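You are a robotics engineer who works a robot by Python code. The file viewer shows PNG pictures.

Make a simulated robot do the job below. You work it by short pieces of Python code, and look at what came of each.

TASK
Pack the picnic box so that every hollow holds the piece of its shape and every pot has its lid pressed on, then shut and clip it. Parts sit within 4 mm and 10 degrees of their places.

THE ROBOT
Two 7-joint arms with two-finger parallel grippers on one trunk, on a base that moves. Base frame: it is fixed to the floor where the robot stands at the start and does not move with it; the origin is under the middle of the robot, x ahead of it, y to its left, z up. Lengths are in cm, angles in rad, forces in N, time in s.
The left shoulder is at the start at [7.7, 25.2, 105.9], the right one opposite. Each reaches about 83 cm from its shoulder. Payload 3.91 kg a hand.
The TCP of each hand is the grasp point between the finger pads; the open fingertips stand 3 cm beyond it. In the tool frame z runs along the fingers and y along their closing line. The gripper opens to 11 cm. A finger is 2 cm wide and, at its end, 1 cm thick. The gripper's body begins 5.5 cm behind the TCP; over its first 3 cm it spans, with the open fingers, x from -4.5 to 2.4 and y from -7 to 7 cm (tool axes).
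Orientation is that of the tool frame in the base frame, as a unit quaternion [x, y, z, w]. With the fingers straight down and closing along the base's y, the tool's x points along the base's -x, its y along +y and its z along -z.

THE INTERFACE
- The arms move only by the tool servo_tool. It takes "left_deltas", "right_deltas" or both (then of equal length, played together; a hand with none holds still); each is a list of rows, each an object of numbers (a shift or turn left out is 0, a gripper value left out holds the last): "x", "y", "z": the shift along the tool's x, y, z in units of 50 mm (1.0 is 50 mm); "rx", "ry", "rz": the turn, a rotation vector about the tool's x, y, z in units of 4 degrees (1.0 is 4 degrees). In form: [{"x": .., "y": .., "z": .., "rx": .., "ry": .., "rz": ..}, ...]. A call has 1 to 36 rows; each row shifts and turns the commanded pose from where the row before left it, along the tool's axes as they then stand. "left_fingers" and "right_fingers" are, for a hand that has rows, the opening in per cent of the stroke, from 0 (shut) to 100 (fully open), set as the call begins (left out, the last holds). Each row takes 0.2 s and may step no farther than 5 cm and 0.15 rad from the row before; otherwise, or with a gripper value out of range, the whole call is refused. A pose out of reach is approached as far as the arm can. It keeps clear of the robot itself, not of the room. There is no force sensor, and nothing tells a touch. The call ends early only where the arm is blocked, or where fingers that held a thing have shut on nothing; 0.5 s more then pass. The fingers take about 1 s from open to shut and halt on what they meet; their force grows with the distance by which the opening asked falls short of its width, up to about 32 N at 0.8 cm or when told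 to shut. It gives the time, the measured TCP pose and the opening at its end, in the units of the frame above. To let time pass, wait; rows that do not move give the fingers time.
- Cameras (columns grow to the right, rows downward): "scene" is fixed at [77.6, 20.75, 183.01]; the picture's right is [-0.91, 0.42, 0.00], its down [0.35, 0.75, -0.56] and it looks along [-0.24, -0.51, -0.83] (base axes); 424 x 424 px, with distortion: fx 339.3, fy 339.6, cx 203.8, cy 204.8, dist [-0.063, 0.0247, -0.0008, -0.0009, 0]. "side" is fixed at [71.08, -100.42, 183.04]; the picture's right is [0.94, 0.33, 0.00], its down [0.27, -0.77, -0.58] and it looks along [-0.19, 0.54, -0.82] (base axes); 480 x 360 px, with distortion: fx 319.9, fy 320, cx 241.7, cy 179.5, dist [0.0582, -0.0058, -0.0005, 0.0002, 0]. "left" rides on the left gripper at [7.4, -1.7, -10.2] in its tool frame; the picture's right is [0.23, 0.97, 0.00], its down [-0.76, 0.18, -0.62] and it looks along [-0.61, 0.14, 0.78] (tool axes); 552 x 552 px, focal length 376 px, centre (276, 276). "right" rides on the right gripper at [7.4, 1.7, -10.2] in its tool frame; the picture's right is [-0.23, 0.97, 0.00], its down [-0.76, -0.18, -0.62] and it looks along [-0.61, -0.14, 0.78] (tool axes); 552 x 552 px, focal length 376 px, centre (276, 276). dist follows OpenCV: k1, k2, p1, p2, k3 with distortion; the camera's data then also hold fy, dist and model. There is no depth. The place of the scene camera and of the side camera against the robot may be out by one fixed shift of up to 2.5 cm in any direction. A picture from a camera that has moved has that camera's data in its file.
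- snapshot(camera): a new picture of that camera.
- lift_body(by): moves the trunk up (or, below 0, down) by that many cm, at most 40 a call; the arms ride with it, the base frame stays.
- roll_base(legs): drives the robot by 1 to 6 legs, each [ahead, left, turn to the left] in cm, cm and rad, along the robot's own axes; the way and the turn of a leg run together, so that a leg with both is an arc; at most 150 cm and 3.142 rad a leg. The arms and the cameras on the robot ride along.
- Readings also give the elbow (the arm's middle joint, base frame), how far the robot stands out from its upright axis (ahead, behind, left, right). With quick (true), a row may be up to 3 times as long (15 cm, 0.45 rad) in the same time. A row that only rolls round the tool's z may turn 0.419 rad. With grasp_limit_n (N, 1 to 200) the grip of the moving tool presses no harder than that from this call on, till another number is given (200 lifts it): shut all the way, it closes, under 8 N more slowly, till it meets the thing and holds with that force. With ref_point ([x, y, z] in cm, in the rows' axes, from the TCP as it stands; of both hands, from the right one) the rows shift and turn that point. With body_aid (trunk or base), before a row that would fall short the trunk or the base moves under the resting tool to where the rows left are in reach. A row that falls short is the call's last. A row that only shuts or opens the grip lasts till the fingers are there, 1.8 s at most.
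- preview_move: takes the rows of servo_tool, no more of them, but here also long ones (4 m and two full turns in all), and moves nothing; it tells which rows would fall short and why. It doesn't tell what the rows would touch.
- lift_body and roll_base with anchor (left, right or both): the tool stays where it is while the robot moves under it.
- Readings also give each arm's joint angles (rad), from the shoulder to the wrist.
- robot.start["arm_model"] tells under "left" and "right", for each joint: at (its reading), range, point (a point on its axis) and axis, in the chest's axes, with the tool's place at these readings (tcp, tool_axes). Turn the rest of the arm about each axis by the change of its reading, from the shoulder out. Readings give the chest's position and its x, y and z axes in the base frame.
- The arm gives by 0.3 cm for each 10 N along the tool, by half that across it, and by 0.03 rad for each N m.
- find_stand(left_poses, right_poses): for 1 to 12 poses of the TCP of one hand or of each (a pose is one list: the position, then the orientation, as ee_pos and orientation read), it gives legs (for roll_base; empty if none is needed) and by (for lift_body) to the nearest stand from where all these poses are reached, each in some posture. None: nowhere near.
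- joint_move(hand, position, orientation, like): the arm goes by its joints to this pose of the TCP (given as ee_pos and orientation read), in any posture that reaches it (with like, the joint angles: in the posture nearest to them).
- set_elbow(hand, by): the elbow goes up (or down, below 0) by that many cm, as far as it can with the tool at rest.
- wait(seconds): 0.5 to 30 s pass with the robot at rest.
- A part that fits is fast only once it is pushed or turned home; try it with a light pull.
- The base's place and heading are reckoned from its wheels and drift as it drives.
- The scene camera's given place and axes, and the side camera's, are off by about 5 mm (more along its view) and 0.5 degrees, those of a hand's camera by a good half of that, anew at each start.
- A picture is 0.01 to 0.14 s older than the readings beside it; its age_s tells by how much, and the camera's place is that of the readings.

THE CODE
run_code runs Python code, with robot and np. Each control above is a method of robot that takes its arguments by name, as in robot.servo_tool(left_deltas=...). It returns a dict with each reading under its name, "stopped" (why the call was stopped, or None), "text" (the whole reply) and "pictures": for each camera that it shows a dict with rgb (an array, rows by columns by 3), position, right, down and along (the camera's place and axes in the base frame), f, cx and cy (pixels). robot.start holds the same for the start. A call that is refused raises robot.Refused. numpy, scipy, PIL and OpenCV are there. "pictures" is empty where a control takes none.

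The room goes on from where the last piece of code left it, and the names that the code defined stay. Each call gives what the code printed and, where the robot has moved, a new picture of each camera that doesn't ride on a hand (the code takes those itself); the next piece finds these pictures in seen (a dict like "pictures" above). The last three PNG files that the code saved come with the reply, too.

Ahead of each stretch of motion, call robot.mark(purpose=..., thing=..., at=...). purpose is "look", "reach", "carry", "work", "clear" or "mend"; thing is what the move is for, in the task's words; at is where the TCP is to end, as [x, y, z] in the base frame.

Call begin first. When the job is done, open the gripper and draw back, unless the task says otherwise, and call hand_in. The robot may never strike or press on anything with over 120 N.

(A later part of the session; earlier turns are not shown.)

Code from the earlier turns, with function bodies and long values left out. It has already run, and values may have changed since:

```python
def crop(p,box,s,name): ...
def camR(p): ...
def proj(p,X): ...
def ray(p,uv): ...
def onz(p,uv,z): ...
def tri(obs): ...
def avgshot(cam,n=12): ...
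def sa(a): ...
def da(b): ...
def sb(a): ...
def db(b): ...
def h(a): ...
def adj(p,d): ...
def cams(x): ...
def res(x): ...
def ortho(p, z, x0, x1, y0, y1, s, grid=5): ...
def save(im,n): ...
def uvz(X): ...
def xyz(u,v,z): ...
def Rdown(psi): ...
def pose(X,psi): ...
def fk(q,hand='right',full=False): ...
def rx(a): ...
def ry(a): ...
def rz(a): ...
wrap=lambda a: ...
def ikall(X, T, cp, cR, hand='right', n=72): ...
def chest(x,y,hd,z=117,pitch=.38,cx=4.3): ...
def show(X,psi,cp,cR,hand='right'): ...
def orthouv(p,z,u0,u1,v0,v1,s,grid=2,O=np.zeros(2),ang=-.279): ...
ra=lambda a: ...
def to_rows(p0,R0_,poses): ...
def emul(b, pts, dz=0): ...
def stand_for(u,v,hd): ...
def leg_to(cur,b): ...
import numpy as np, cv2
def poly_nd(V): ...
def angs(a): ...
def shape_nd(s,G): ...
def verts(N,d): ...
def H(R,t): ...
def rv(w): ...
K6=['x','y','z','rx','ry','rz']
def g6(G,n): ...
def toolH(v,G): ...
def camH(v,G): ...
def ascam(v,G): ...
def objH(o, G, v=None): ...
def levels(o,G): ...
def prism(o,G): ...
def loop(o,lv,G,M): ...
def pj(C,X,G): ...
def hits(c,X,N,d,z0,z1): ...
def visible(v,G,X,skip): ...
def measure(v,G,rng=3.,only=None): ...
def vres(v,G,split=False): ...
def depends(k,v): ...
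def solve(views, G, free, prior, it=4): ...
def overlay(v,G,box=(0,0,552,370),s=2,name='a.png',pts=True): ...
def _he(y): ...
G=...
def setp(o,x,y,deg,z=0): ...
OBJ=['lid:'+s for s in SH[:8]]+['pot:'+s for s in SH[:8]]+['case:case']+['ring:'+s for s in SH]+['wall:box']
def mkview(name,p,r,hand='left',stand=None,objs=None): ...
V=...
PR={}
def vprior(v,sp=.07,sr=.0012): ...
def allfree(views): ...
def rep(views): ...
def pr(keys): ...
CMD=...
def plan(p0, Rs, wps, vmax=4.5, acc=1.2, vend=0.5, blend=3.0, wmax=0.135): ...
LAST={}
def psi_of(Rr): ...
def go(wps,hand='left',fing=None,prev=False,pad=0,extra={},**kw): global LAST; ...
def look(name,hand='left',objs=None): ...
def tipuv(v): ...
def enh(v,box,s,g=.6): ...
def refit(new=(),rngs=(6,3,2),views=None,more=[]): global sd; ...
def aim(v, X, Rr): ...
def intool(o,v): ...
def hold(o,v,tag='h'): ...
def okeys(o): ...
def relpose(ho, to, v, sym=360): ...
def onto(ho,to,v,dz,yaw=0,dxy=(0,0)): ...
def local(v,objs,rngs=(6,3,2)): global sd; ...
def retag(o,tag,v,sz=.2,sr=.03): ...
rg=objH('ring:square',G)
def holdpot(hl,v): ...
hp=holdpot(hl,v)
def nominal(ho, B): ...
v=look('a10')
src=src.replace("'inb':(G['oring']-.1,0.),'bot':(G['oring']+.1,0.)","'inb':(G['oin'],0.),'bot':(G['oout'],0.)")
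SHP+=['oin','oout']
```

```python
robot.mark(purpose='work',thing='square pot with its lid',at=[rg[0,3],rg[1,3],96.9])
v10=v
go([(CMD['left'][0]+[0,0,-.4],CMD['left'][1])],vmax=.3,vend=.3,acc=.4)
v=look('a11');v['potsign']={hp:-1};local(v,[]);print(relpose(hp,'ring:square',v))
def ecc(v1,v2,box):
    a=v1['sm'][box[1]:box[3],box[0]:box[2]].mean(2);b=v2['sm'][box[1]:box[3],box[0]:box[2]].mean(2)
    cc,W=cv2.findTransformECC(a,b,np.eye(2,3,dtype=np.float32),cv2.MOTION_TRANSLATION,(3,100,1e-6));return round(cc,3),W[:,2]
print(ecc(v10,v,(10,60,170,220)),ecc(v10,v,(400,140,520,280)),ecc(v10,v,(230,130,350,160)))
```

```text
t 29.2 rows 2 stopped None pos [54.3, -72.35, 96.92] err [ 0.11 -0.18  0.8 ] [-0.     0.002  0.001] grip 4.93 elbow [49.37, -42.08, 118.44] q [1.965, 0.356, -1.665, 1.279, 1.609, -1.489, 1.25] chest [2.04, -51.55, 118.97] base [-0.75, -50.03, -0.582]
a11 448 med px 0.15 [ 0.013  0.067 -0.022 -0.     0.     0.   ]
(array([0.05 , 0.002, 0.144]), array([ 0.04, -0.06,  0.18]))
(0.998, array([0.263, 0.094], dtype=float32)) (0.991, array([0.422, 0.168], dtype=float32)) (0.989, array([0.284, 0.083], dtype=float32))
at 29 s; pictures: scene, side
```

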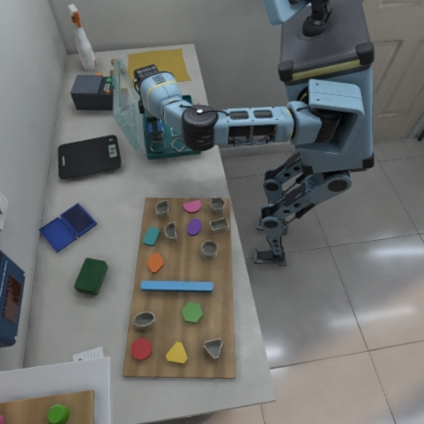

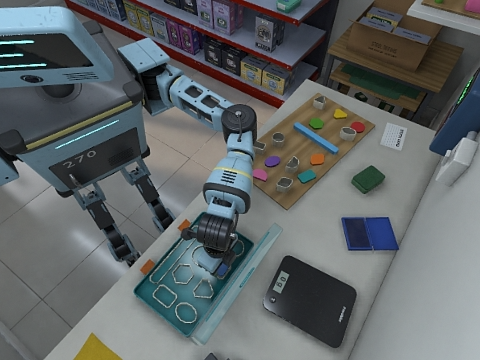

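```python
V[:]=[w for w in V if w['name'] not in('a11','a10')]
def clearance(X,psi,w,skip=(),th=1.15):
    g=np.array([(x,s*(w/2+y)) for s in(1,-1) for x in np.linspace(-1,1,9) for y in np.linspace(0,th,4)])@rz(np.radians(psi))[:2,:2].T+X[:2];out=[]
    for o in OBJ:
        if o in skip or o.startswith(('ring','wall')) or o.split(':')[-1] in('h','h2'): continue
        M=objH(o,G);N,d,h_=prism(o,G);Vv=(verts(N,d)@M[:2,:2].T+M[:2,3]).astype(np.float32)
        out.append((round(min(-cv2.pointPolygonTest(Vv,(float(a),float(b)),True) for a,b in g),2),o))
    return sorted(out)[:2]
def placed(s,v):
    for kind in('lid','pot','case'):
        o=kind+':'+s+':h'
        if o not in OBJ: continue
        M=objH(o,G,v);n=kind+':'+s+':p';setp(n,M[0,3],M[1,3],np.degrees(np.arctan2(M[1,0],M[0,0])),M[2,3]-G['zb'])
        for k,s_ in zip(K6,[.1,.1,.05,.003,.003,.03]): PR[n+'.'+k]=(G.get(n+'.'+k,0),s_)
        OBJ.remove(o);OBJ.append(n)
def release(s,v,w,thing,up=.8):
    robot.mark(purpose='clear',thing=thing,at=list(CMD['left'][0]+[0,0,5]))
    placed(s,v);go([(CMD['left'][0]+[0,0,up],CMD['left'][1])],fing=w,vmax=.5,acc=.7)
def ang(o): M=objH(o,G);return np.degrees(np.arctan2(M[1,0],M[0,0]))
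def pos(o): return objH(o,G)[:3,3]
def approach(o,psi,w,thing,z=99.):
    X=pos(o);print('clearance',clearance(X,psi,w,[o]))
    robot.mark(purpose='reach',thing=thing,at=[X[0],X[1],94])
    c,Rc=CMD['left'];u=uvz(c);wps=[(np.r_[c[:2],101.5],Rc)]
    go(wps+[(np.r_[X[:2],z+1.5],psi),(np.r_[X[:2],z],psi)],fing=w)
release('square',v,6.2,'square pot with its lid')
s='diamond';off=-90
print(clearance(pos('pot:'+s),ang('pot:'+s)+off,6.4,['pot:'+s]))
approach('lid:'+s,ang('lid:'+s)+off,7.5,'diamond lid')
v=look('b1');refit([v]);overlay(v,G)
```

```text
t 30.2 rows 2 stopped None pos [54.27, -72.24, 97.01] err [ 0.08 -0.07  0.09] [-0.     0.002  0.001] grip 6.22 elbow [49.61, -41.94, 118.18] q [1.965, 0.361, -1.663, 1.29, 1.606, -1.489, 1.255] chest [2.32, -51.51, 119.02] base [-0.75, -50.03, -0.582]
[(1.89, 'lid:rect'), (3.46, 'lid:half')]
clearance [(0.89, 'lid:rect'), (1.23, 'case:case')]
t 34.2 rows 18 stopped None pos [72.26, -22.69, 98.94] err [-0.05 -0.06 -0.06] [0.    0.002 0.003] grip 7.53 elbow [43.95, -10.8, 118.69] q [2.007, 1.339, -1.653, 1.244, 1.593, -1.55, -0.002] chest [2.29, -51.49, 119.04] base [-0.75, -50.03, -0.582]
a7 123 med px 0.30 [ 0.038  0.014 -0.066  0.    -0.    -0.   ]
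a8 500 med px 0.12 [-0.003  0.045 -0.054 -0.001 -0.001  0.   ]
a9 465 med px 0.14 [ 0.009 -0.069  0.035  0.    -0.    -0.   ]
b1 222 med px 0.33 [ 0.038  0.051  0.055  0.    -0.001 -0.001]
zb 90.778(0.051), zf 91.031(0.070), fy 0.047(0.012), hlid 0.772(0.008), hpot 3.255(0.016), olid 0.302(0.005)
he [-0.154 -0.148 -0.097 -0.001 -0.002 -0.002]
at 34 s; pictures: scene, side, a.png
```

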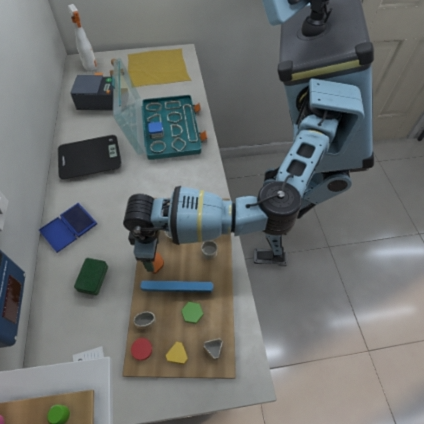

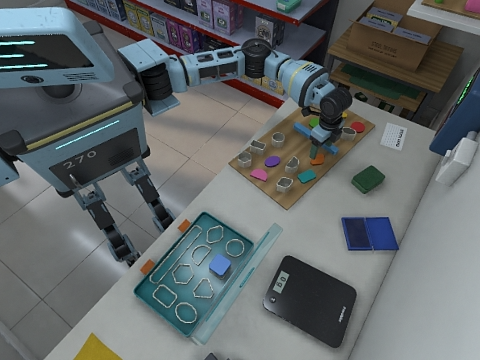

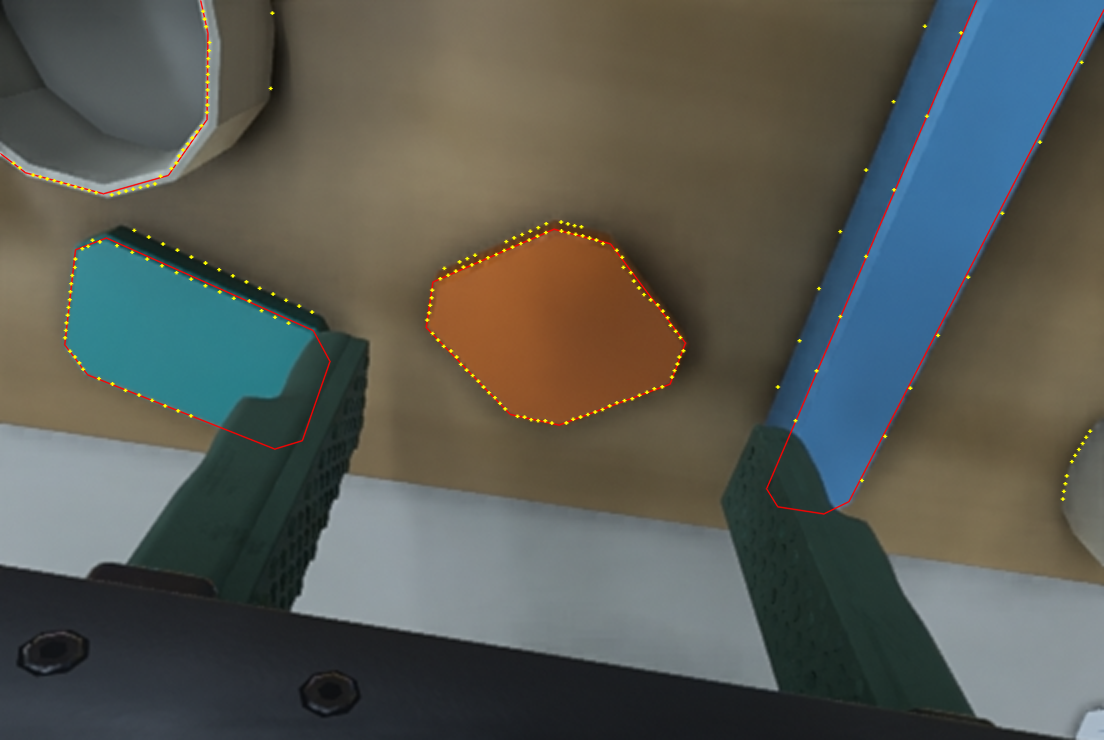

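```python
src=src.replace("out.append((o,lv,I[ok],(uv+s[:,None]*n)[ok]))","out.append((o,lv,I[ok],(uv+s[:,None]*n)[ok],np.where((lv=='top')&((N*(c-V)).sum(1)[I[ok]]>0),1.8,2. if kind=='case' else .5 if lv in('top','ridge') else .7)))")
src=src.replace("for o,lv,I,uv in v['meas']:","for o,lv,I,uv,sg in v['meas']:").replace("(2. if o.startswith('case') else .5 if lv in('top','ridge') else 1.)","sg").replace("for o,lv,I,uv in v.get('meas',[]):","for o,lv,I,uv,sg in v.get('meas',[]):")
exec(src)
refit(V,rngs=(3,2));pr(SHP)
def grasp(o,v,off,name):
    go([aim(v,np.r_[pos(o)[:2],G['zb']+3.2],ang(o)+off)],vend=.3)
    v=look(name);local(v,[]);t,e=intool(o,v);print('lid in tool',t,e)
    assert -.38<t[2]<.03 and np.abs(t[:2]).max()<.35
    go([],fing=0);return hold(o,v),v
def carry_to_pot(hl,s,yaw,thing,gap=4.5):
    tg=nominal(hl,objH('pot:'+s,G)@H(rz(np.radians(yaw)),[0,0,G['hpot']+gap]));print('psi',psi_of(tg[1]))
    robot.mark(purpose='carry',thing=thing,at=[tg[0][0],tg[0][1],96.6]);c,Rc=CMD['left']
    go([(np.r_[c[:2],100.5],Rc),tg])
hl,v=grasp('lid:'+s,v,off,'b2')
assert 6.0<LAST['left_grip_width']<6.5
carry_to_pot(hl,s,0,'diamond lid')
v=look('b3');measure(v,G,8);overlay(v,G)
```

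```text
a7 124 med px 0.26 [ 0.03   0.037 -0.056  0.     0.    -0.   ]
a8 502 med px 0.12 [-0.008  0.038 -0.044 -0.001 -0.001  0.   ]
a9 466 med px 0.14 [ 0.008 -0.071  0.046  0.    -0.    -0.   ]
b1 221 med px 0.33 [ 0.042  0.049  0.053  0.001 -0.001 -0.001]
zb 90.768(0.051), zf 91.084(0.069), fy 0.051(0.012), hlid 0.797(0.010), hpot 3.247(0.014), olid 0.301(0.005)
he [-0.135 -0.163 -0.101 -0.002 -0.003 -0.002]
round.a 2.338(0.006), square.a 2.193(0.005), square.c 2.827(0.006), hex.a 2.328(0.006), tri.a 2.563(0.007), tri.b 1.762(0.006), rect.a 2.680(0.010), rect.b 1.585(0.006), rect.c 0.401(0.016), case.a 9.990(0.021), case.b 1.165(0.008), case.c 0.505(0.019), oval.a 2.789(0.014), oval.b 1.837(0.012), diamond.a 2.834(0.007), diamond.b 2.087(0.007), diamond.c 0.415(0.007), diamond.d 0.563(0.009), half.a 1.718(0.006), half.b 2.702(0.008), half.c 2.629(0.026), box.a 9.731(0.019), box.b 15.294(0.028), hlid 0.797(0.010), hpot 3.247(0.014), hcase 1.841(0.028), hring 1.010(0.016), hringc 0.786(0.036), hwall 1.864(0.018), olid 0.301(0.005), oring 0.361(0.007), oin 0.084(0.010), oout 0.402(0.009)
t 35.5 rows 5 stopped None pos [72.29, -22.71, 93.81] err [ 0.04 -0.09 -0.16] [0.002 0.007 0.002] grip 7.53 elbow [44.49, -11.26, 117.43] q [1.895, 1.326, -1.67, 1.232, 1.611, -1.424, -0.014] chest [2.29, -51.49, 119.04] base [-0.75, -50.03, -0.582]
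b2 156 med px 0.42 [0.082 0.048 0.039 0.    0.    0.   ]
lid in tool [-0.058  0.04  -0.115] [ 0.074 -0.264 89.932]
t 36.5 rows 1 stopped None pos [72.29, -22.72, 93.82] err [ 0.04 -0.1  -0.15] [0.002 0.007 0.002] grip 6.2 elbow [44.49, -11.26, 117.43] q [1.897, 1.326, -1.67, 1.232, 1.611, -1.424, -0.014] chest [2.29, -51.49, 119.04] base [-0.75, -50.03, -0.582]
psi -50.106943820796715
t 39.0 rows 10 stopped None pos [64.37, -38.39, 101.49] err [ 0.25 -0.04 -0.14] [-0.    -0.    -0.004] grip 6.2 elbow [45.81, -13.47, 119.59] q [2.086, 1.239, -1.662, 1.682, 1.616, -1.595, 0.148] chest [2.25, -51.73, 118.77] base [-0.75, -50.03, -0.582]
at 39 s; pictures: scene, side, a.png
```

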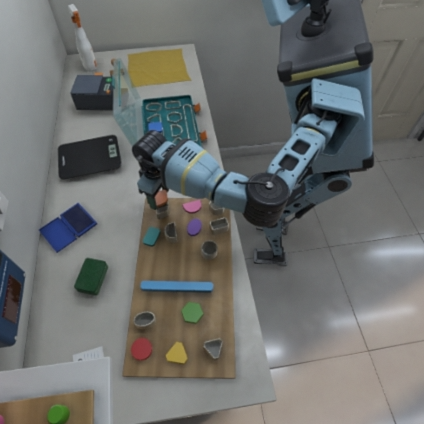

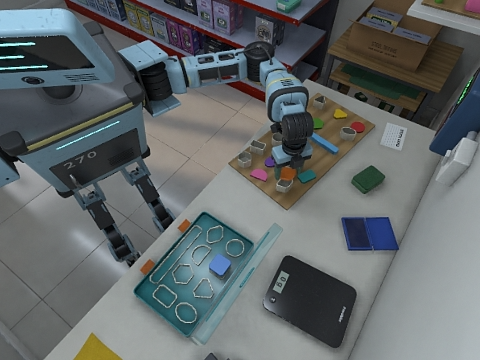

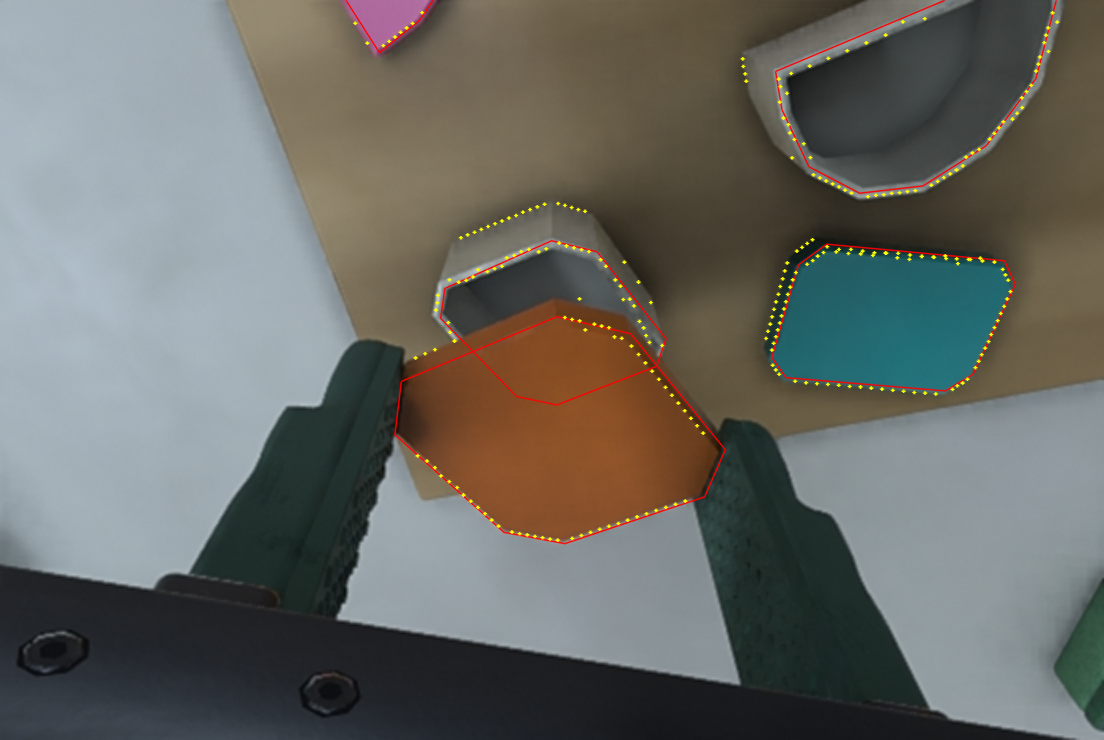

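```python
src=src.replace("else: sc=np.linalg.norm(gf(pr,1),axis=2)*4*(gf(pr[...,0],1)>-.1);th=5","""else:
                ch=pr/(pr.sum(2,keepdims=True)+6);y=np.linalg.norm(ch-np.median(ch[:,:4].reshape(-1,3),axis=0),axis=2)*100
                sc=np.sqrt(np.linalg.norm(gf(pr,1),axis=2)*np.maximum(gf(y,1),0))*4;th=3""");exec(src)
refit([v],rngs=(7,4,2));overlay(v,G,name='b.png');print(g6(G,hl),relpose(hl,'pot:'+s,v))
def lower_lid(hl,s,v,yaw,name):
    go([onto(hl,'pot:'+s,v,G['hpot']+.4,yaw)],vend=.25)
    v=look(name);local(v,[]);overlay(v,G);print(relpose(hl,'pot:'+s,v));return v
assert np.abs(relpose(hl,'pot:'+s,v)[0][:2]).max()<.5
v=lower_lid(hl,s,v,0,'b4')
```

```text
a9 467 med px 0.15 [-0.01  -0.07   0.033  0.    -0.    -0.   ]
b1 228 med px 0.31 [ 0.042  0.029  0.042  0.    -0.001 -0.002]
b2 172 med px 0.40 [0.086 0.029 0.028 0.    0.    0.   ]
b3 289 med px 0.31 [-0.04   0.061 -0.011  0.     0.     0.001]
zb 90.800(0.043), zf 91.087(0.065), fy 0.059(0.010), hlid 0.796(0.009), hpot 3.260(0.012), olid 0.298(0.005)
he [-0.13  -0.166 -0.129 -0.002 -0.002 -0.002]
[-0.063  0.003 -0.158  0.004  0.004  1.567] (array([0.215, 0.064, 7.585]), array([ 0.26, -0.03,  1.42]))
t 40.3 rows 4 stopped None pos [64.16, -38.46, 97.56] err [ 0.26 -0.05 -0.15] [-0.003  0.003  0.006] grip 6.2 elbow [45.92, -13.48, 118.4] q [2.007, 1.243, -1.676, 1.689, 1.588, -1.506, 0.134] chest [2.25, -51.74, 118.77] base [-0.75, -50.03, -0.582]
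b4 275 med px 0.35 [-0.105  0.001 -0.01  -0.001 -0.001 -0.   ]
(array([-0.004, -0.075,  3.728]), array([-0.16,  0.12,  0.43]))
at 40 s; pictures: scene, side, b.png, a.png
```

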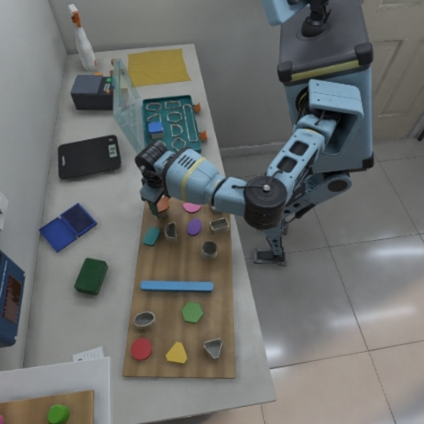

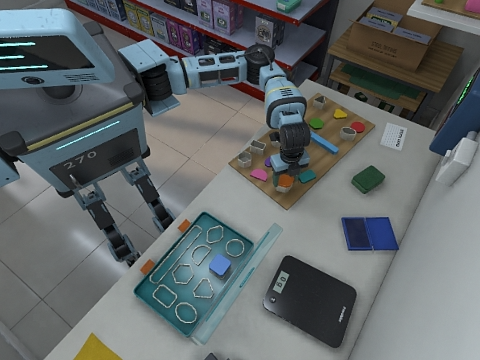

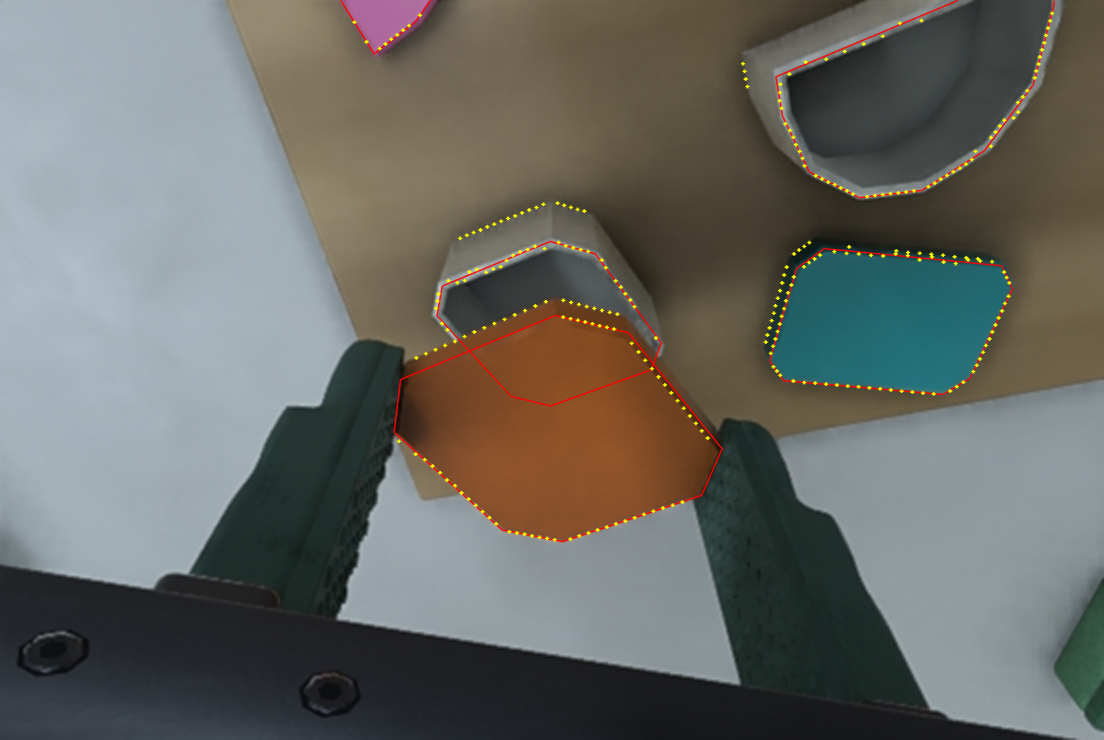

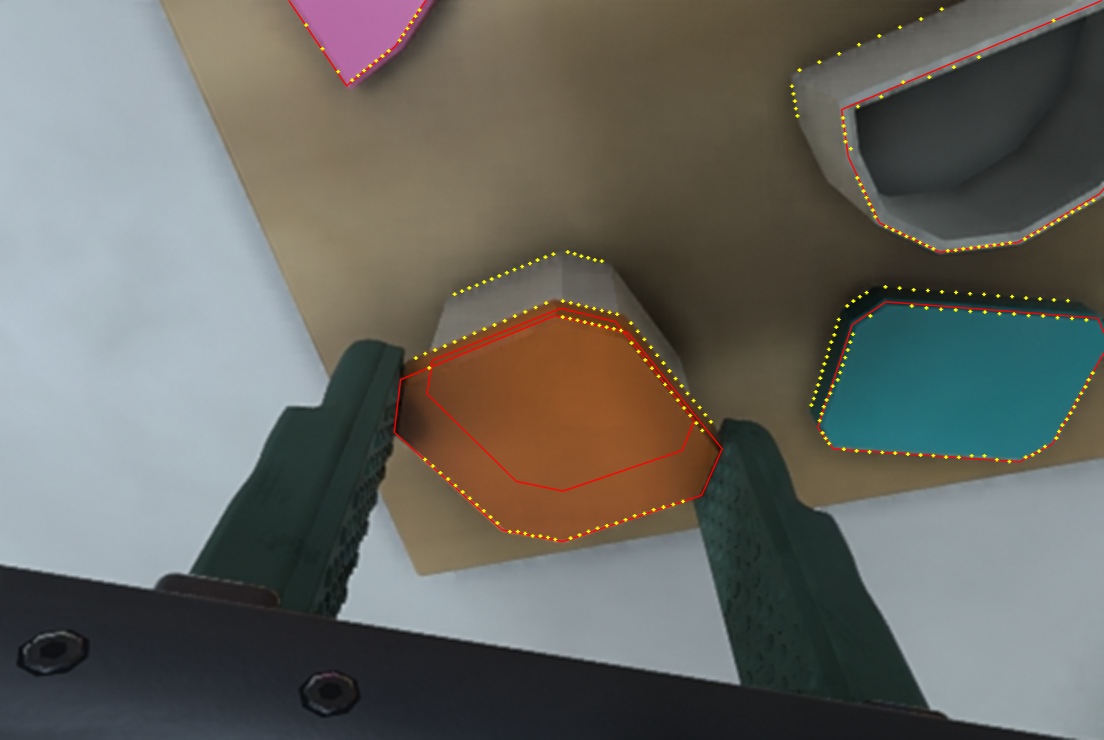

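```python
def press_lid(hl,s,v,yaw,name):
    V.remove(v) if False else None
    robot.mark(purpose='work',thing=s+' lid',at=[*map(float,pos('pot:'+s)[:2]),96.6])
    a=onto(hl,'pot:'+s,v,G['hpot']+.05,yaw);b=onto(hl,'pot:'+s,v,G['hpot']-.6-.8,yaw)
    go([a,b],vmax=.4,vend=.3,acc=.45,pad=1,blend=.1)
    v=look(name);po=retag('pot:'+s,'m',v,.001,.0001);local(v,[po]);overlay(v,G)
    print('seat',relpose(hl,po,v),'pot moved',g6(G,po)-g6(G,'pot:'+s));return v
v=press_lid(hl,s,v,0,'b5')
```

```text
t 41.8 rows 7 stopped None pos [64.02, -38.45, 96.65] err [ 0.12 -0.11  0.81] [-0.001 -0.004  0.004] grip 6.2 elbow [45.56, -13.43, 118.13] q [1.981, 1.241, -1.679, 1.693, 1.566, -1.482, 0.133] chest [2.08, -51.49, 118.82] base [-0.75, -50.03, -0.582]
b5 279 med px 0.33 [-0.016  0.072 -0.024 -0.001 -0.001  0.   ]
seat (array([-0.008,  0.014,  2.701]), array([ 0.1 , -0.46,  0.2 ])) pot moved [-0.023 -0.017 -0.     0.    -0.    -0.004]
at 42 s; pictures: scene, side, a.png
```

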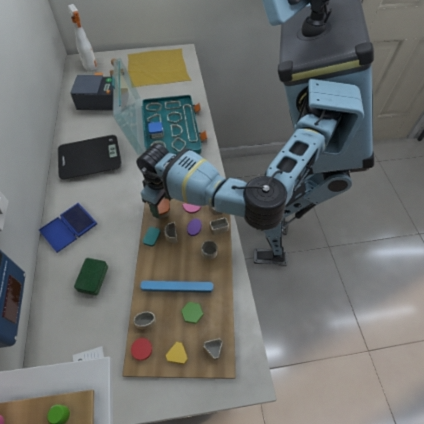

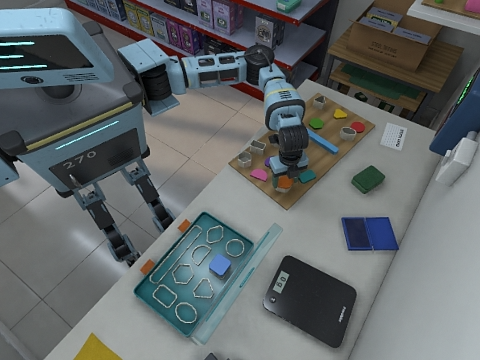

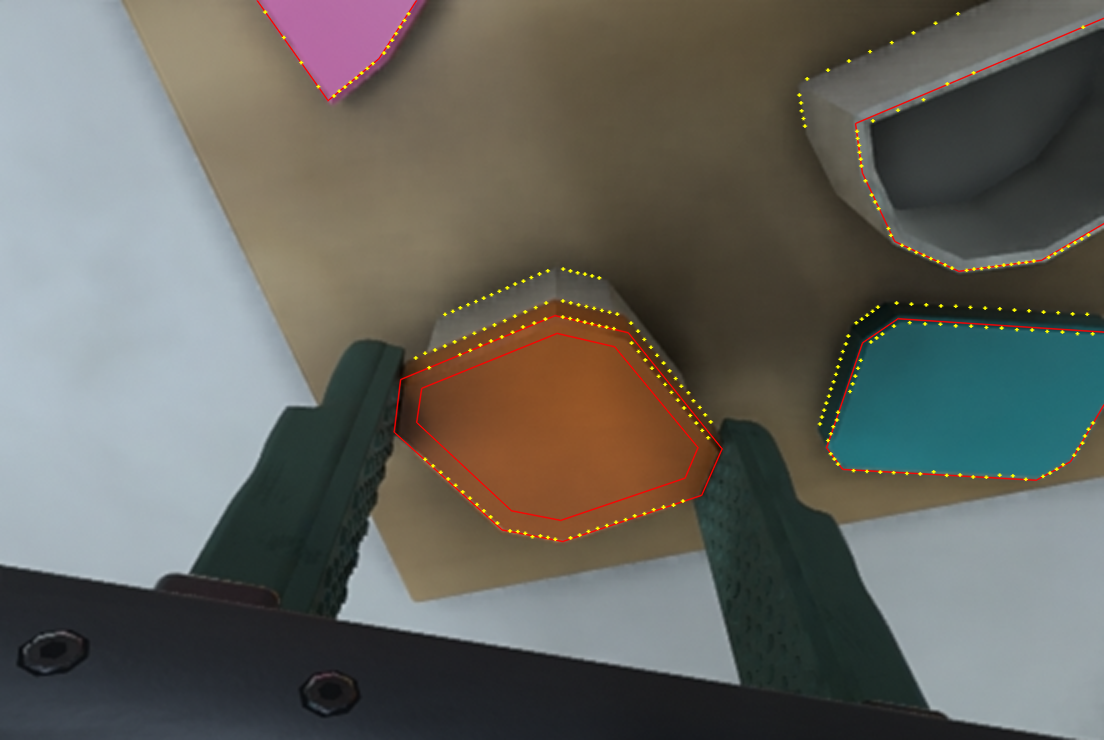

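```python
def drop(*names): V[:]=[w for w in V if w['name'] not in names]
def lift_check(hl,s,v,name):
    X=pos('ring:'+s);robot.mark(purpose='carry',thing=s+' pot with its lid',at=[float(X[0]),float(X[1]),96.9])
    drop(v['name'])
    go([(CMD['left'][0]+[0,0,2.4],CMD['left'][1])],acc=.9)
    v=look(name);hp=holdpot(hl,v);measure(v,G,8,[hp]);r=[x for x,m in zip(vres(v,G,True),v['meas']) if m[1]=='bot']
    print('pot bottom edge px',[(len(x),np.median(x).round(2)) for x in r])
    assert r and abs(np.median(r[0]))<3.5
    local(v,[hp]);print(g6(G,hl),g6(G,hp));overlay(v,G,name='b.png');return hp,v
def carry_to_ring(hp,s,yaw,name,dz=2.):
    tg=nominal(hp,objH('ring:'+s,G)@H(rz(np.radians(yaw)),[0,0,dz]));print('psi',psi_of(tg[1]),clearance(tg[0],psi_of(tg[1]),LAST['left_grip_width']+.8));c,Rc=CMD['left']
    go([(np.r_[c[:2],103],Rc),(np.r_[tg[0][:2],103.5],tg[1]),tg],vend=.3,blend=2.5)
    v=look(name);v['potsign']={hp:-1};refit([v]);overlay(v,G);print(relpose(hp,'ring:'+s,v));return v
hp,v=lift_check(hl,s,v,'b6')
v=carry_to_ring(hp,s,0,'b7')
```

```text
t 42.9 rows 4 stopped None pos [64.01, -38.28, 98.0] err [ 0.11  0.06 -0.24] [0.001 0.004 0.002] grip 6.2 elbow [45.88, -13.41, 118.34] q [2.0, 1.244, -1.656, 1.693, 1.581, -1.525, 0.129] chest [2.28, -51.54, 118.81] base [-0.75, -50.03, -0.582]
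pot bottom edge px [(20, np.float64(0.6))]
b6 285 med px 0.37 [ 0.032  0.025  0.079 -0.001 -0.002  0.001]
[-0.063  0.003 -0.158  0.004  0.004  1.567] [-0.081 -0.014 -2.82   0.    -0.     1.565]
psi -15.12788725241299 [(4.21, 'lid:square:p'), (4.47, 'pot:square:p')]
t 45.8 rows 13 stopped None pos [49.07, -62.98, 98.99] err [0.29 0.05 0.08] [-0.003  0.004 -0.001] grip 6.2 elbow [51.11, -32.31, 119.55] q [2.014, 0.654, -1.658, 1.808, 1.609, -1.506, 1.468] chest [2.16, -51.53, 119.01] base [-0.75, -50.03, -0.582]
b3 304 med px 0.35 [-0.01   0.04  -0.028  0.001  0.002  0.001]
b4 276 med px 0.25 [-0.083 -0.021 -0.05  -0.001 -0.001 -0.001]
b6 289 med px 0.26 [ 0.057  0.003  0.032 -0.001 -0.002  0.001]
b7 491 med px 0.21 [-0.024  0.004 -0.058  0.001 -0.    -0.001]
zb 90.817(0.039), zf 91.151(0.057), fy 0.062(0.010), hlid 0.795(0.008), hpot 3.253(0.011), olid 0.299(0.004)
he [-0.111 -0.181 -0.13  -0.003 -0.003 -0.003]
(array([0.122, 0.06 , 1.941]), array([-0.14,  0.19, -0.02]))
at 46 s; pictures: scene, side, b.png, a.png
```

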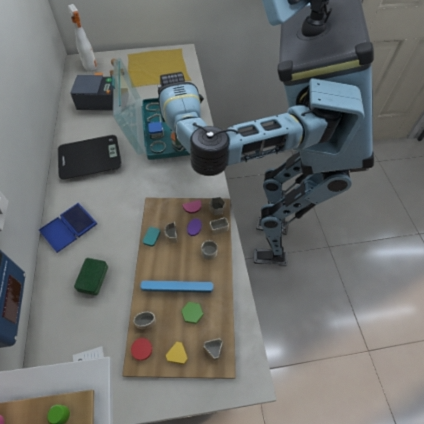

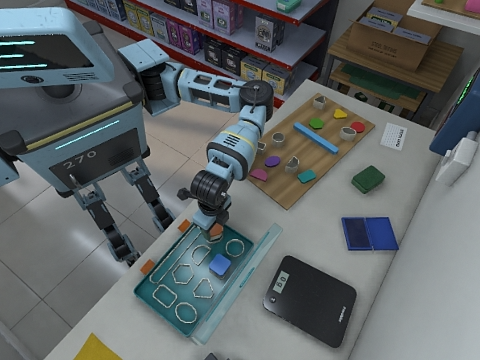

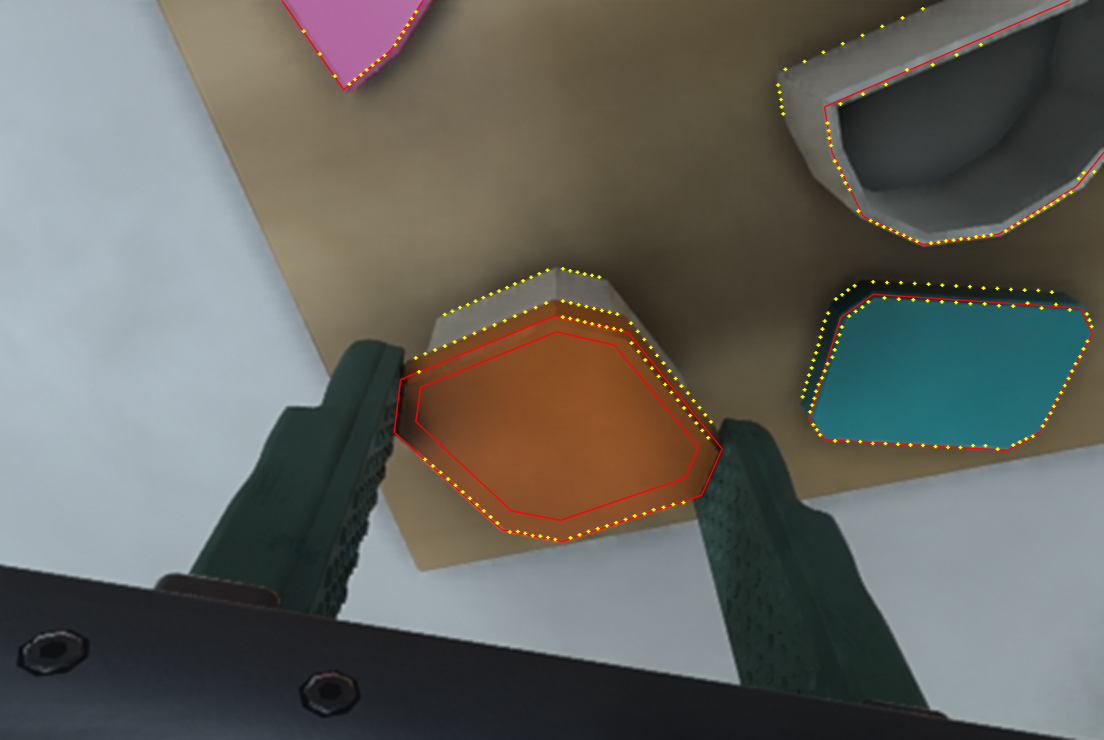

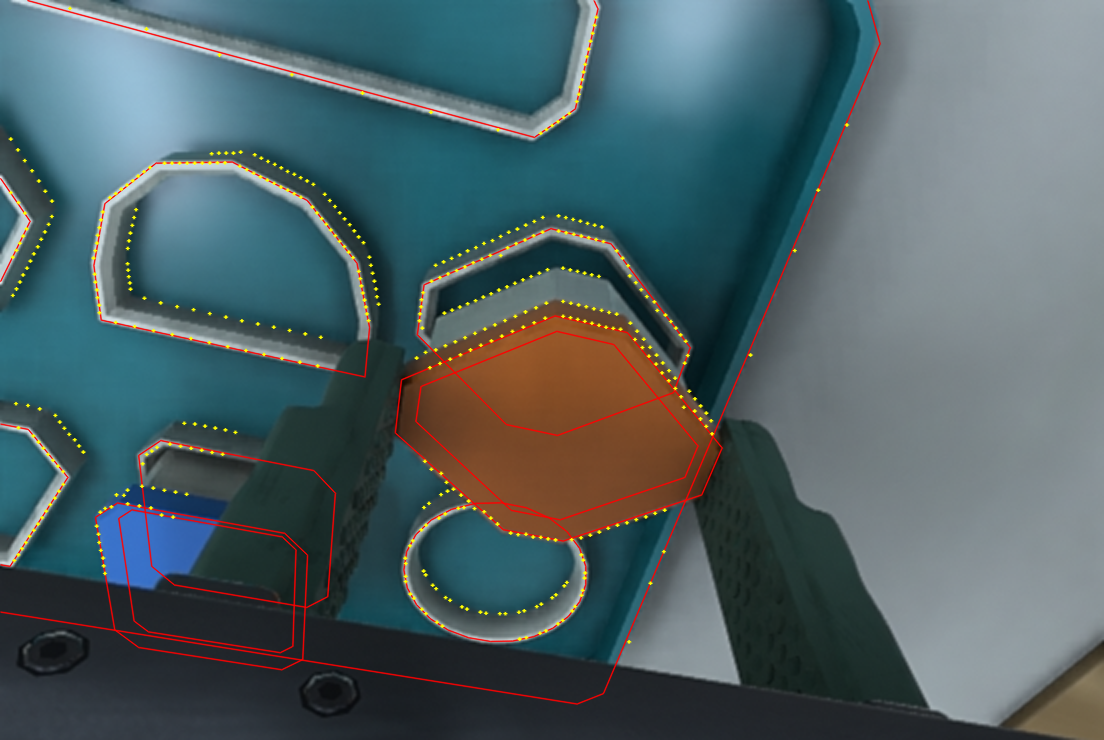

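```python
def insert(hp,s,v,yaw,name):
    a=onto(hp,'ring:'+s,v,1.2,yaw);b=onto(hp,'ring:'+s,v,-.4,yaw)
    go([a,b],vmax=.5,vend=.3,acc=.5,blend=.1)
    v=look(name);v['potsign']={hp:-1};v['skip']=[(hp,'bot')];local(v,[]);overlay(v,G);rp=relpose(hp,'ring:'+s,v);print('in hollow',rp);drop(name);return v,rp
v,rp=insert(hp,s,v,0,'b8')
def chestnow(): return np.array(LAST['chest position']),np.array(LAST['chest axes']).T
def route(pts,hand='left'):
    for X,p_ in pts:
        o=[k for k in ikall(X,(Rdown(p_) if np.isscalar(p_) else p_).as_matrix(),*chestnow(),hand,np.array([60,80,95])) if k[1][5]<0]
        print(np.round(X,1),round(p_) if np.isscalar(p_) else '',[(int(k[0]),k[1].round(2).tolist()) for k in o])
    print(robot.preview_move(**{hand+'_deltas':to_rows(*CMD[hand],[(np.array(X),Rdown(p_) if np.isscalar(p_) else p_) for X,p_ in pts])})['text'])
def jobroute(s,off,y1=0,y2=0,w=6):
    pts=[(np.r_[CMD['left'][0][:2],102],psi_of(CMD['left'][1]))]
    for o,y,z in[('lid:'+s,0,94),('pot:'+s,y1,96.5),('ring:'+s,y2,97)]:
        p_=(ang(o)+off+y+180)%360-180;X=pos(o);pts+=[(np.r_[X[:2],103],p_),(np.r_[X[:2],z],p_)];print(o,round(p_),clearance(X,p_,w,['lid:'+s,'pot:'+s]))
    route(pts)
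jobroute('half',90,w=5.2)
```

```text
t 47.2 rows 6 stopped None pos [48.76, -63.02, 96.96] err [0.12 0.08 0.39] [ 0.003 -0.001 -0.001] grip 6.2 elbow [51.13, -32.48, 118.8] q [1.981, 0.644, -1.674, 1.803, 1.571, -1.487, 1.477] chest [2.18, -51.55, 118.92] base [-0.75, -50.03, -0.582]
b8 409 med px 0.24 [ 0.03   0.002 -0.037 -0.001  0.     0.001]
in hollow (array([ 0.026,  0.037, -0.001]), array([ 0.24, -0.23,  0.07]))
lid:half -6 [(0.65, 'lid:oval'), (3.57, 'pot:hex')]
pot:half -106 [(-0.31, 'lid:rect'), (1.44, 'lid:oval')]
ring:half 75 [(1.61, 'lid:square:p'), (1.85, 'pot:square:p')]
[ 48.6 -63.1 102. ] -15 [(60, [2.46, 0.53, -2.16, 1.81, 1.95, -1.19, 1.39]), (80, [2.17, 0.64, -1.77, 1.81, 1.72, -1.47, 1.47]), (80, [-0.97, 2.51, 1.37, 1.81, 1.72, -1.47, 1.47]), (95, [1.92, 0.64, -1.45, 1.81, 1.57, -1.68, 1.48])]
[ 54.5 -35.9 103. ] -6 [(60, [0.11, 2.08, 0.09, 2.09, 1.92, -1.16, 1.02]), (80, [-0.12, 1.8, 0.5, 2.09, 1.74, -1.46, 1.1]), (95, [1.83, 1.44, -1.31, 2.09, 1.62, -1.69, 1.13])]
[ 54.5 -35.9  94. ] -6 [(60, [-0.2, 1.98, 0.19, 2.08, 1.69, -1.04, 1.12]), (80, [2.39, 1.41, -2.22, 2.08, 1.52, -1.35, 1.13]), (80, [-0.75, 1.73, 0.92, 2.08, 1.52, -1.35, 1.13]), (95, [1.02, 1.39, -0.71, 2.08, 1.41, -1.59, 1.11])]
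[ 64.8 -29.5 103. ] -106 [(60, [-0.03, 2.04, 0.13, 1.67, 1.99, -1.23, -1.12]), (80, [2.85, 1.34, -2.52, 1.67, 1.74, -1.49, -1.04]), (80, [-0.29, 1.8, 0.62, 1.67, 1.74, -1.49, -1.04]), (95, [1.92, 1.42, -1.42, 1.67, 1.58, -1.69, -1.02])]
[ 64.8 -29.5  96.5] -106 [(60, [-0.22, 1.97, 0.22, 1.68, 1.88, -1.14, -1.08]), (80, [2.45, 1.39, -2.22, 1.68, 1.64, -1.4, -1.02]), (80, [-0.7, 1.75, 0.92, 1.68, 1.64, -1.4, -1.02]), (95, [1.34, 1.39, -0.94, 1.68, 1.47, -1.6, -1.03])]
[ 46.6 -70.1 103. ] 75 [(60, [2.4, 0.35, -2.07, 1.62, 1.99, -1.24, 2.98])]
[ 46.6 -70.1  97. ] 75 []
left hand would fall short: row 6, 7 (row 6: joint 7 at its end (1 is at the shoulder); short by 3.1 cm and 0.227 rad; another posture of the arm reaches the last pose; with body_aid the robot looks for a place from which the rows are in reach)
at 47 s; pictures: scene, side, a.png
```

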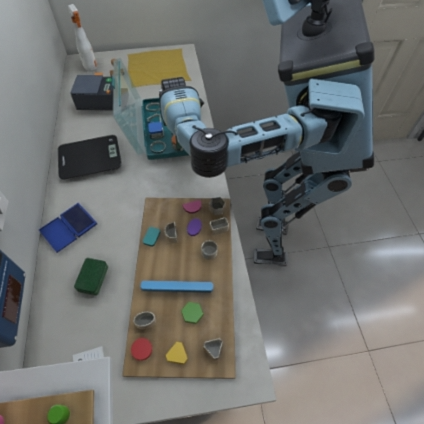

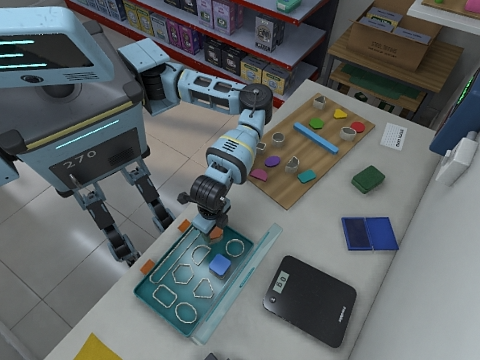

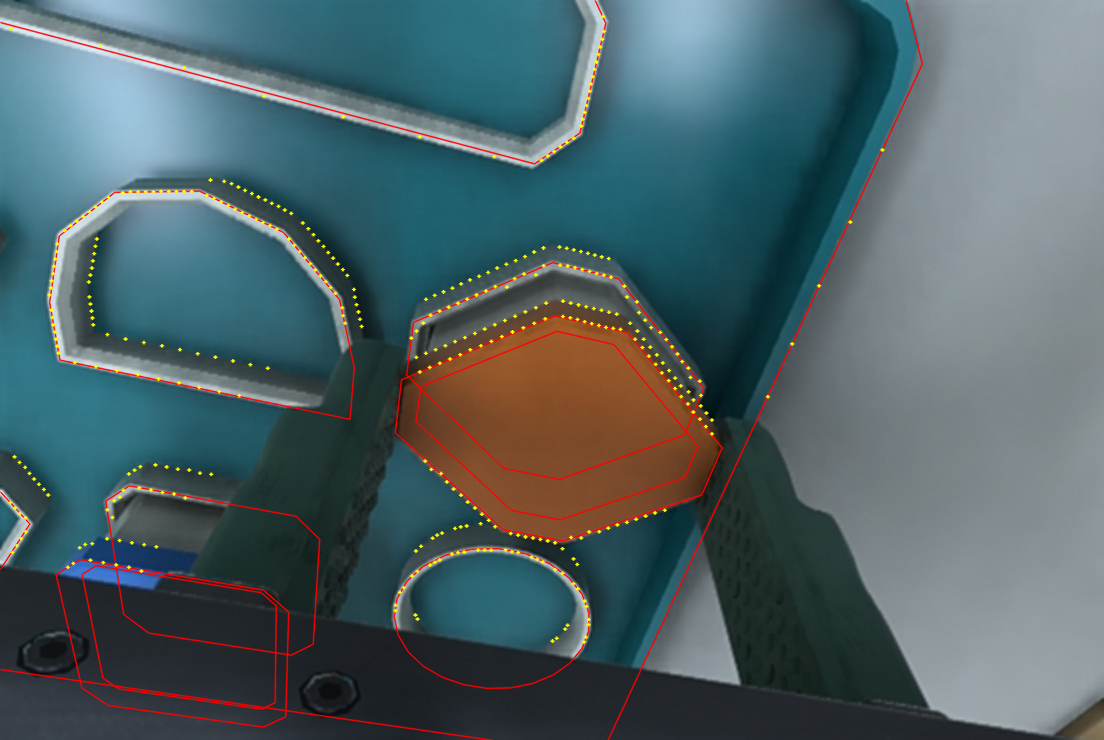

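```python
def jobroute(s,off,y1=0,y2=0,w=6):
    pts=[(np.r_[CMD['left'][0][:2],102],psi_of(CMD['left'][1]))]
    for o,y,z in[('lid:'+s,0,94),('pot:'+s,y1,96),('ring:'+s,y2,96.4)]:
        p_=(ang(o)+off+y+180)%360-180;X=pos(o);A=np.r_[X[:2],103]
        pts+=[((pts[-1][0]+A)/2,(pts[-1][1]+p_)/2),(A,p_),(np.r_[X[:2],z],p_),(A,p_)]
        k=[k for k in ikall(np.r_[X[:2],z],Rdown(p_).as_matrix(),*chestnow(),'left',np.array([45,60,85])) if k[1][5]<0]
        print(o,round(p_),clearance(X,p_,w,['lid:'+s,'pot:'+s]),[(int(a[0]),a[1][[3,6]].round(2).tolist()) for a in k])
    print(robot.preview_move(left_deltas=to_rows(*CMD['left'],[(np.array(X),Rdown(p_)) for X,p_ in pts]))['text'])
jobroute('half',90,w=5.2)
jobroute('rect',0,w=5);jobroute('rect',-90,w=7.2)
print(ang('lid:hex'),ang('pot:hex'));jobroute('hex',-30,w=6.3);jobroute('hex',30,-60,0,w=6.3)
```

```text
lid:half -6 [(0.65, 'lid:oval'), (3.57, 'pot:hex')] [(45, [2.08, 1.07]), (60, [2.08, 1.12]), (85, [2.08, 1.13])]
pot:half -106 [(-0.31, 'lid:rect'), (1.44, 'lid:oval')] [(45, [1.67, -1.17]), (60, [1.67, -1.07]), (85, [1.67, -1.02]), (85, [1.67, -1.02])]
ring:half 75 [(1.61, 'lid:square:p'), (1.85, 'pot:square:p')] [(45, [1.63, 2.93])]
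every row is in reach
lid:rect 48 [(0.51, 'pot:half'), (7.44, 'lid:oval')] [(45, [1.39, 1.43]), (60, [1.39, 1.51]), (60, [1.39, 1.51]), (85, [1.39, 1.56])]
pot:rect -6 [(1.36, 'pot:hex'), (3.06, 'pot:round')] [(45, [2.24, 0.84]), (60, [2.24, 0.9]), (85, [2.24, 0.91])]
ring:rect -15 [(9.85, 'lid:square:p'), (10.18, 'pot:square:p')] [(45, [1.03, 1.26]), (60, [1.03, 1.34]), (85, [1.03, 1.39])]
every row is in reach
lid:rect -42 [(2.66, 'pot:half'), (8.57, 'lid:oval')] [(45, [1.39, -0.15]), (60, [1.39, -0.06]), (60, [1.39, -0.06]), (85, [1.39, -0.01])]
pot:rect -96 [(0.85, 'lid:oval'), (3.42, 'pot:round')] [(45, [2.24, -0.73]), (60, [2.24, -0.67]), (85, [2.24, -0.66])]
ring:rect -105 [(11.3, 'lid:square:p'), (11.65, 'pot:square:p')] [(45, [1.03, -0.31]), (60, [1.03, -0.23]), (85, [1.03, -0.18])]
every row is in reach
-3.947627674079857 15.716698837861019
lid:hex -34 [(1.39, 'case:case'), (3.87, 'lid:tri')] [(45, [1.12, -0.62]), (60, [1.12, -0.54]), (85, [1.12, -0.49]), (85, [1.12, -0.49])]
pot:hex -14 [(1.25, 'pot:rect'), (3.71, 'lid:half')] [(45, [2.35, 1.01]), (60, [2.35, 1.05]), (85, [2.35, 1.05])]
ring:hex -45 [(3.11, 'lid:square:p'), (3.4, 'pot:square:p')] [(45, [1.38, 0.81]), (60, [1.38, 0.9]), (85, [1.38, 0.96])]
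every row is in reach
lid:hex 26 [(2.32, 'case:case'), (4.77, 'pot:tri')] [(45, [1.12, 0.43]), (60, [1.12, 0.51]), (85, [1.12, 0.56]), (85, [1.12, 0.56])]
pot:hex -14 [(1.25, 'pot:rect'), (3.71, 'lid:half')] [(45, [2.35, 1.01]), (60, [2.35, 1.05]), (85, [2.35, 1.05])]
ring:hex 15 [(6.33, 'lid:square:p'), (6.62, 'pot:square:p')] [(45, [1.38, 1.86]), (60, [1.38, 1.95]), (85, [1.38, 2.01])]
every row is in reach
at 47 s; pictures: scene, side
```

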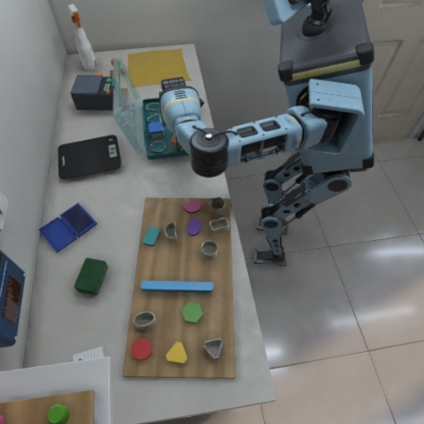

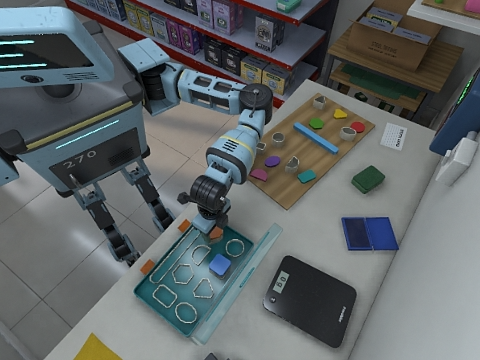

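```python
release('diamond',v,7.2,'diamond pot with its lid',up=.45)
drop('b4','b6','b2','a4','a7')
s='half';off=90
def approach(o,psi,w,thing,z=99.,w0=None):
    X=pos(o);print('clearance',clearance(X,psi,w,[o]))
    robot.mark(purpose='reach',thing=thing,at=[float(X[0]),float(X[1]),94])
    c,Rc=CMD['left'];wps=[(np.r_[c[:2],102],Rc)]
    go(wps+[(np.r_[X[:2],z+1.5],psi),(np.r_[X[:2],z],psi)],blend=2.5)
def grasp(o,v,off,name,w):
    go([aim(v,np.r_[pos(o)[:2],G['zb']+3.2],ang(o)+off)],vend=.3,vmax=1.2,fing=w)
    v=look(name);local(v,[]);t,e=intool(o,v);print('lid in tool',t,e);drop(name)
    assert -.38<t[2]<.03 and np.abs(t[:2]).max()<.35
    go([],fing=0);return hold(o,v),v
approach('lid:'+s,ang('lid:'+s)+off,5.2,'half-round lid')
v=look('c1');refit([v]);overlay(v,G);print(intool('lid:'+s,v),clearance(pos('lid:'+s),ang('lid:'+s)+off,5.2,['lid:'+s]))
```

```text
t 48.0 rows 1 stopped None pos [48.76, -63.15, 96.91] err [ 0.12 -0.05 -0.11] [ 0.003  0.001 -0.001] grip 7.22 elbow [51.13, -32.48, 118.8] q [1.979, 0.642, -1.674, 1.805, 1.571, -1.487, 1.478] chest [2.23, -51.6, 118.89] base [-0.76, -50.03, -0.582]
clearance [(0.65, 'lid:oval'), (3.57, 'pot:hex')]
t 50.7 rows 12 stopped None pos [54.69, -35.65, 99.03] err [0.16 0.23 0.03] [-0.002  0.    -0.004] grip 7.22 elbow [41.39, -8.14, 118.24] q [2.016, 1.459, -1.653, 2.093, 1.569, -1.55, 1.112] chest [2.1, -51.49, 119.05] base [-0.75, -50.03, -0.582]
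b1 229 med px 0.34 [ 0.057  0.028  0.028  0.    -0.001 -0.001]
b3 307 med px 0.36 [-0.012  0.062  0.027  0.001  0.002  0.002]
b7 491 med px 0.19 [-0.029  0.001 -0.064  0.001 -0.    -0.001]
c1 264 med px 0.25 [-0.012  0.027 -0.024  0.001 -0.     0.   ]
zb 90.791(0.043), zf 91.100(0.058), fy 0.051(0.010), hlid 0.789(0.009), hpot 3.272(0.010), olid 0.302(0.004)
he [-0.146 -0.177 -0.103 -0.002 -0.002 -0.003]
(array([-0.033, -0.2  , -5.188]), array([  0.085,   0.086, -90.17 ])) [(0.63, 'lid:oval'), (3.66, 'pot:hex')]
at 51 s; pictures: scene, side, a.png
```

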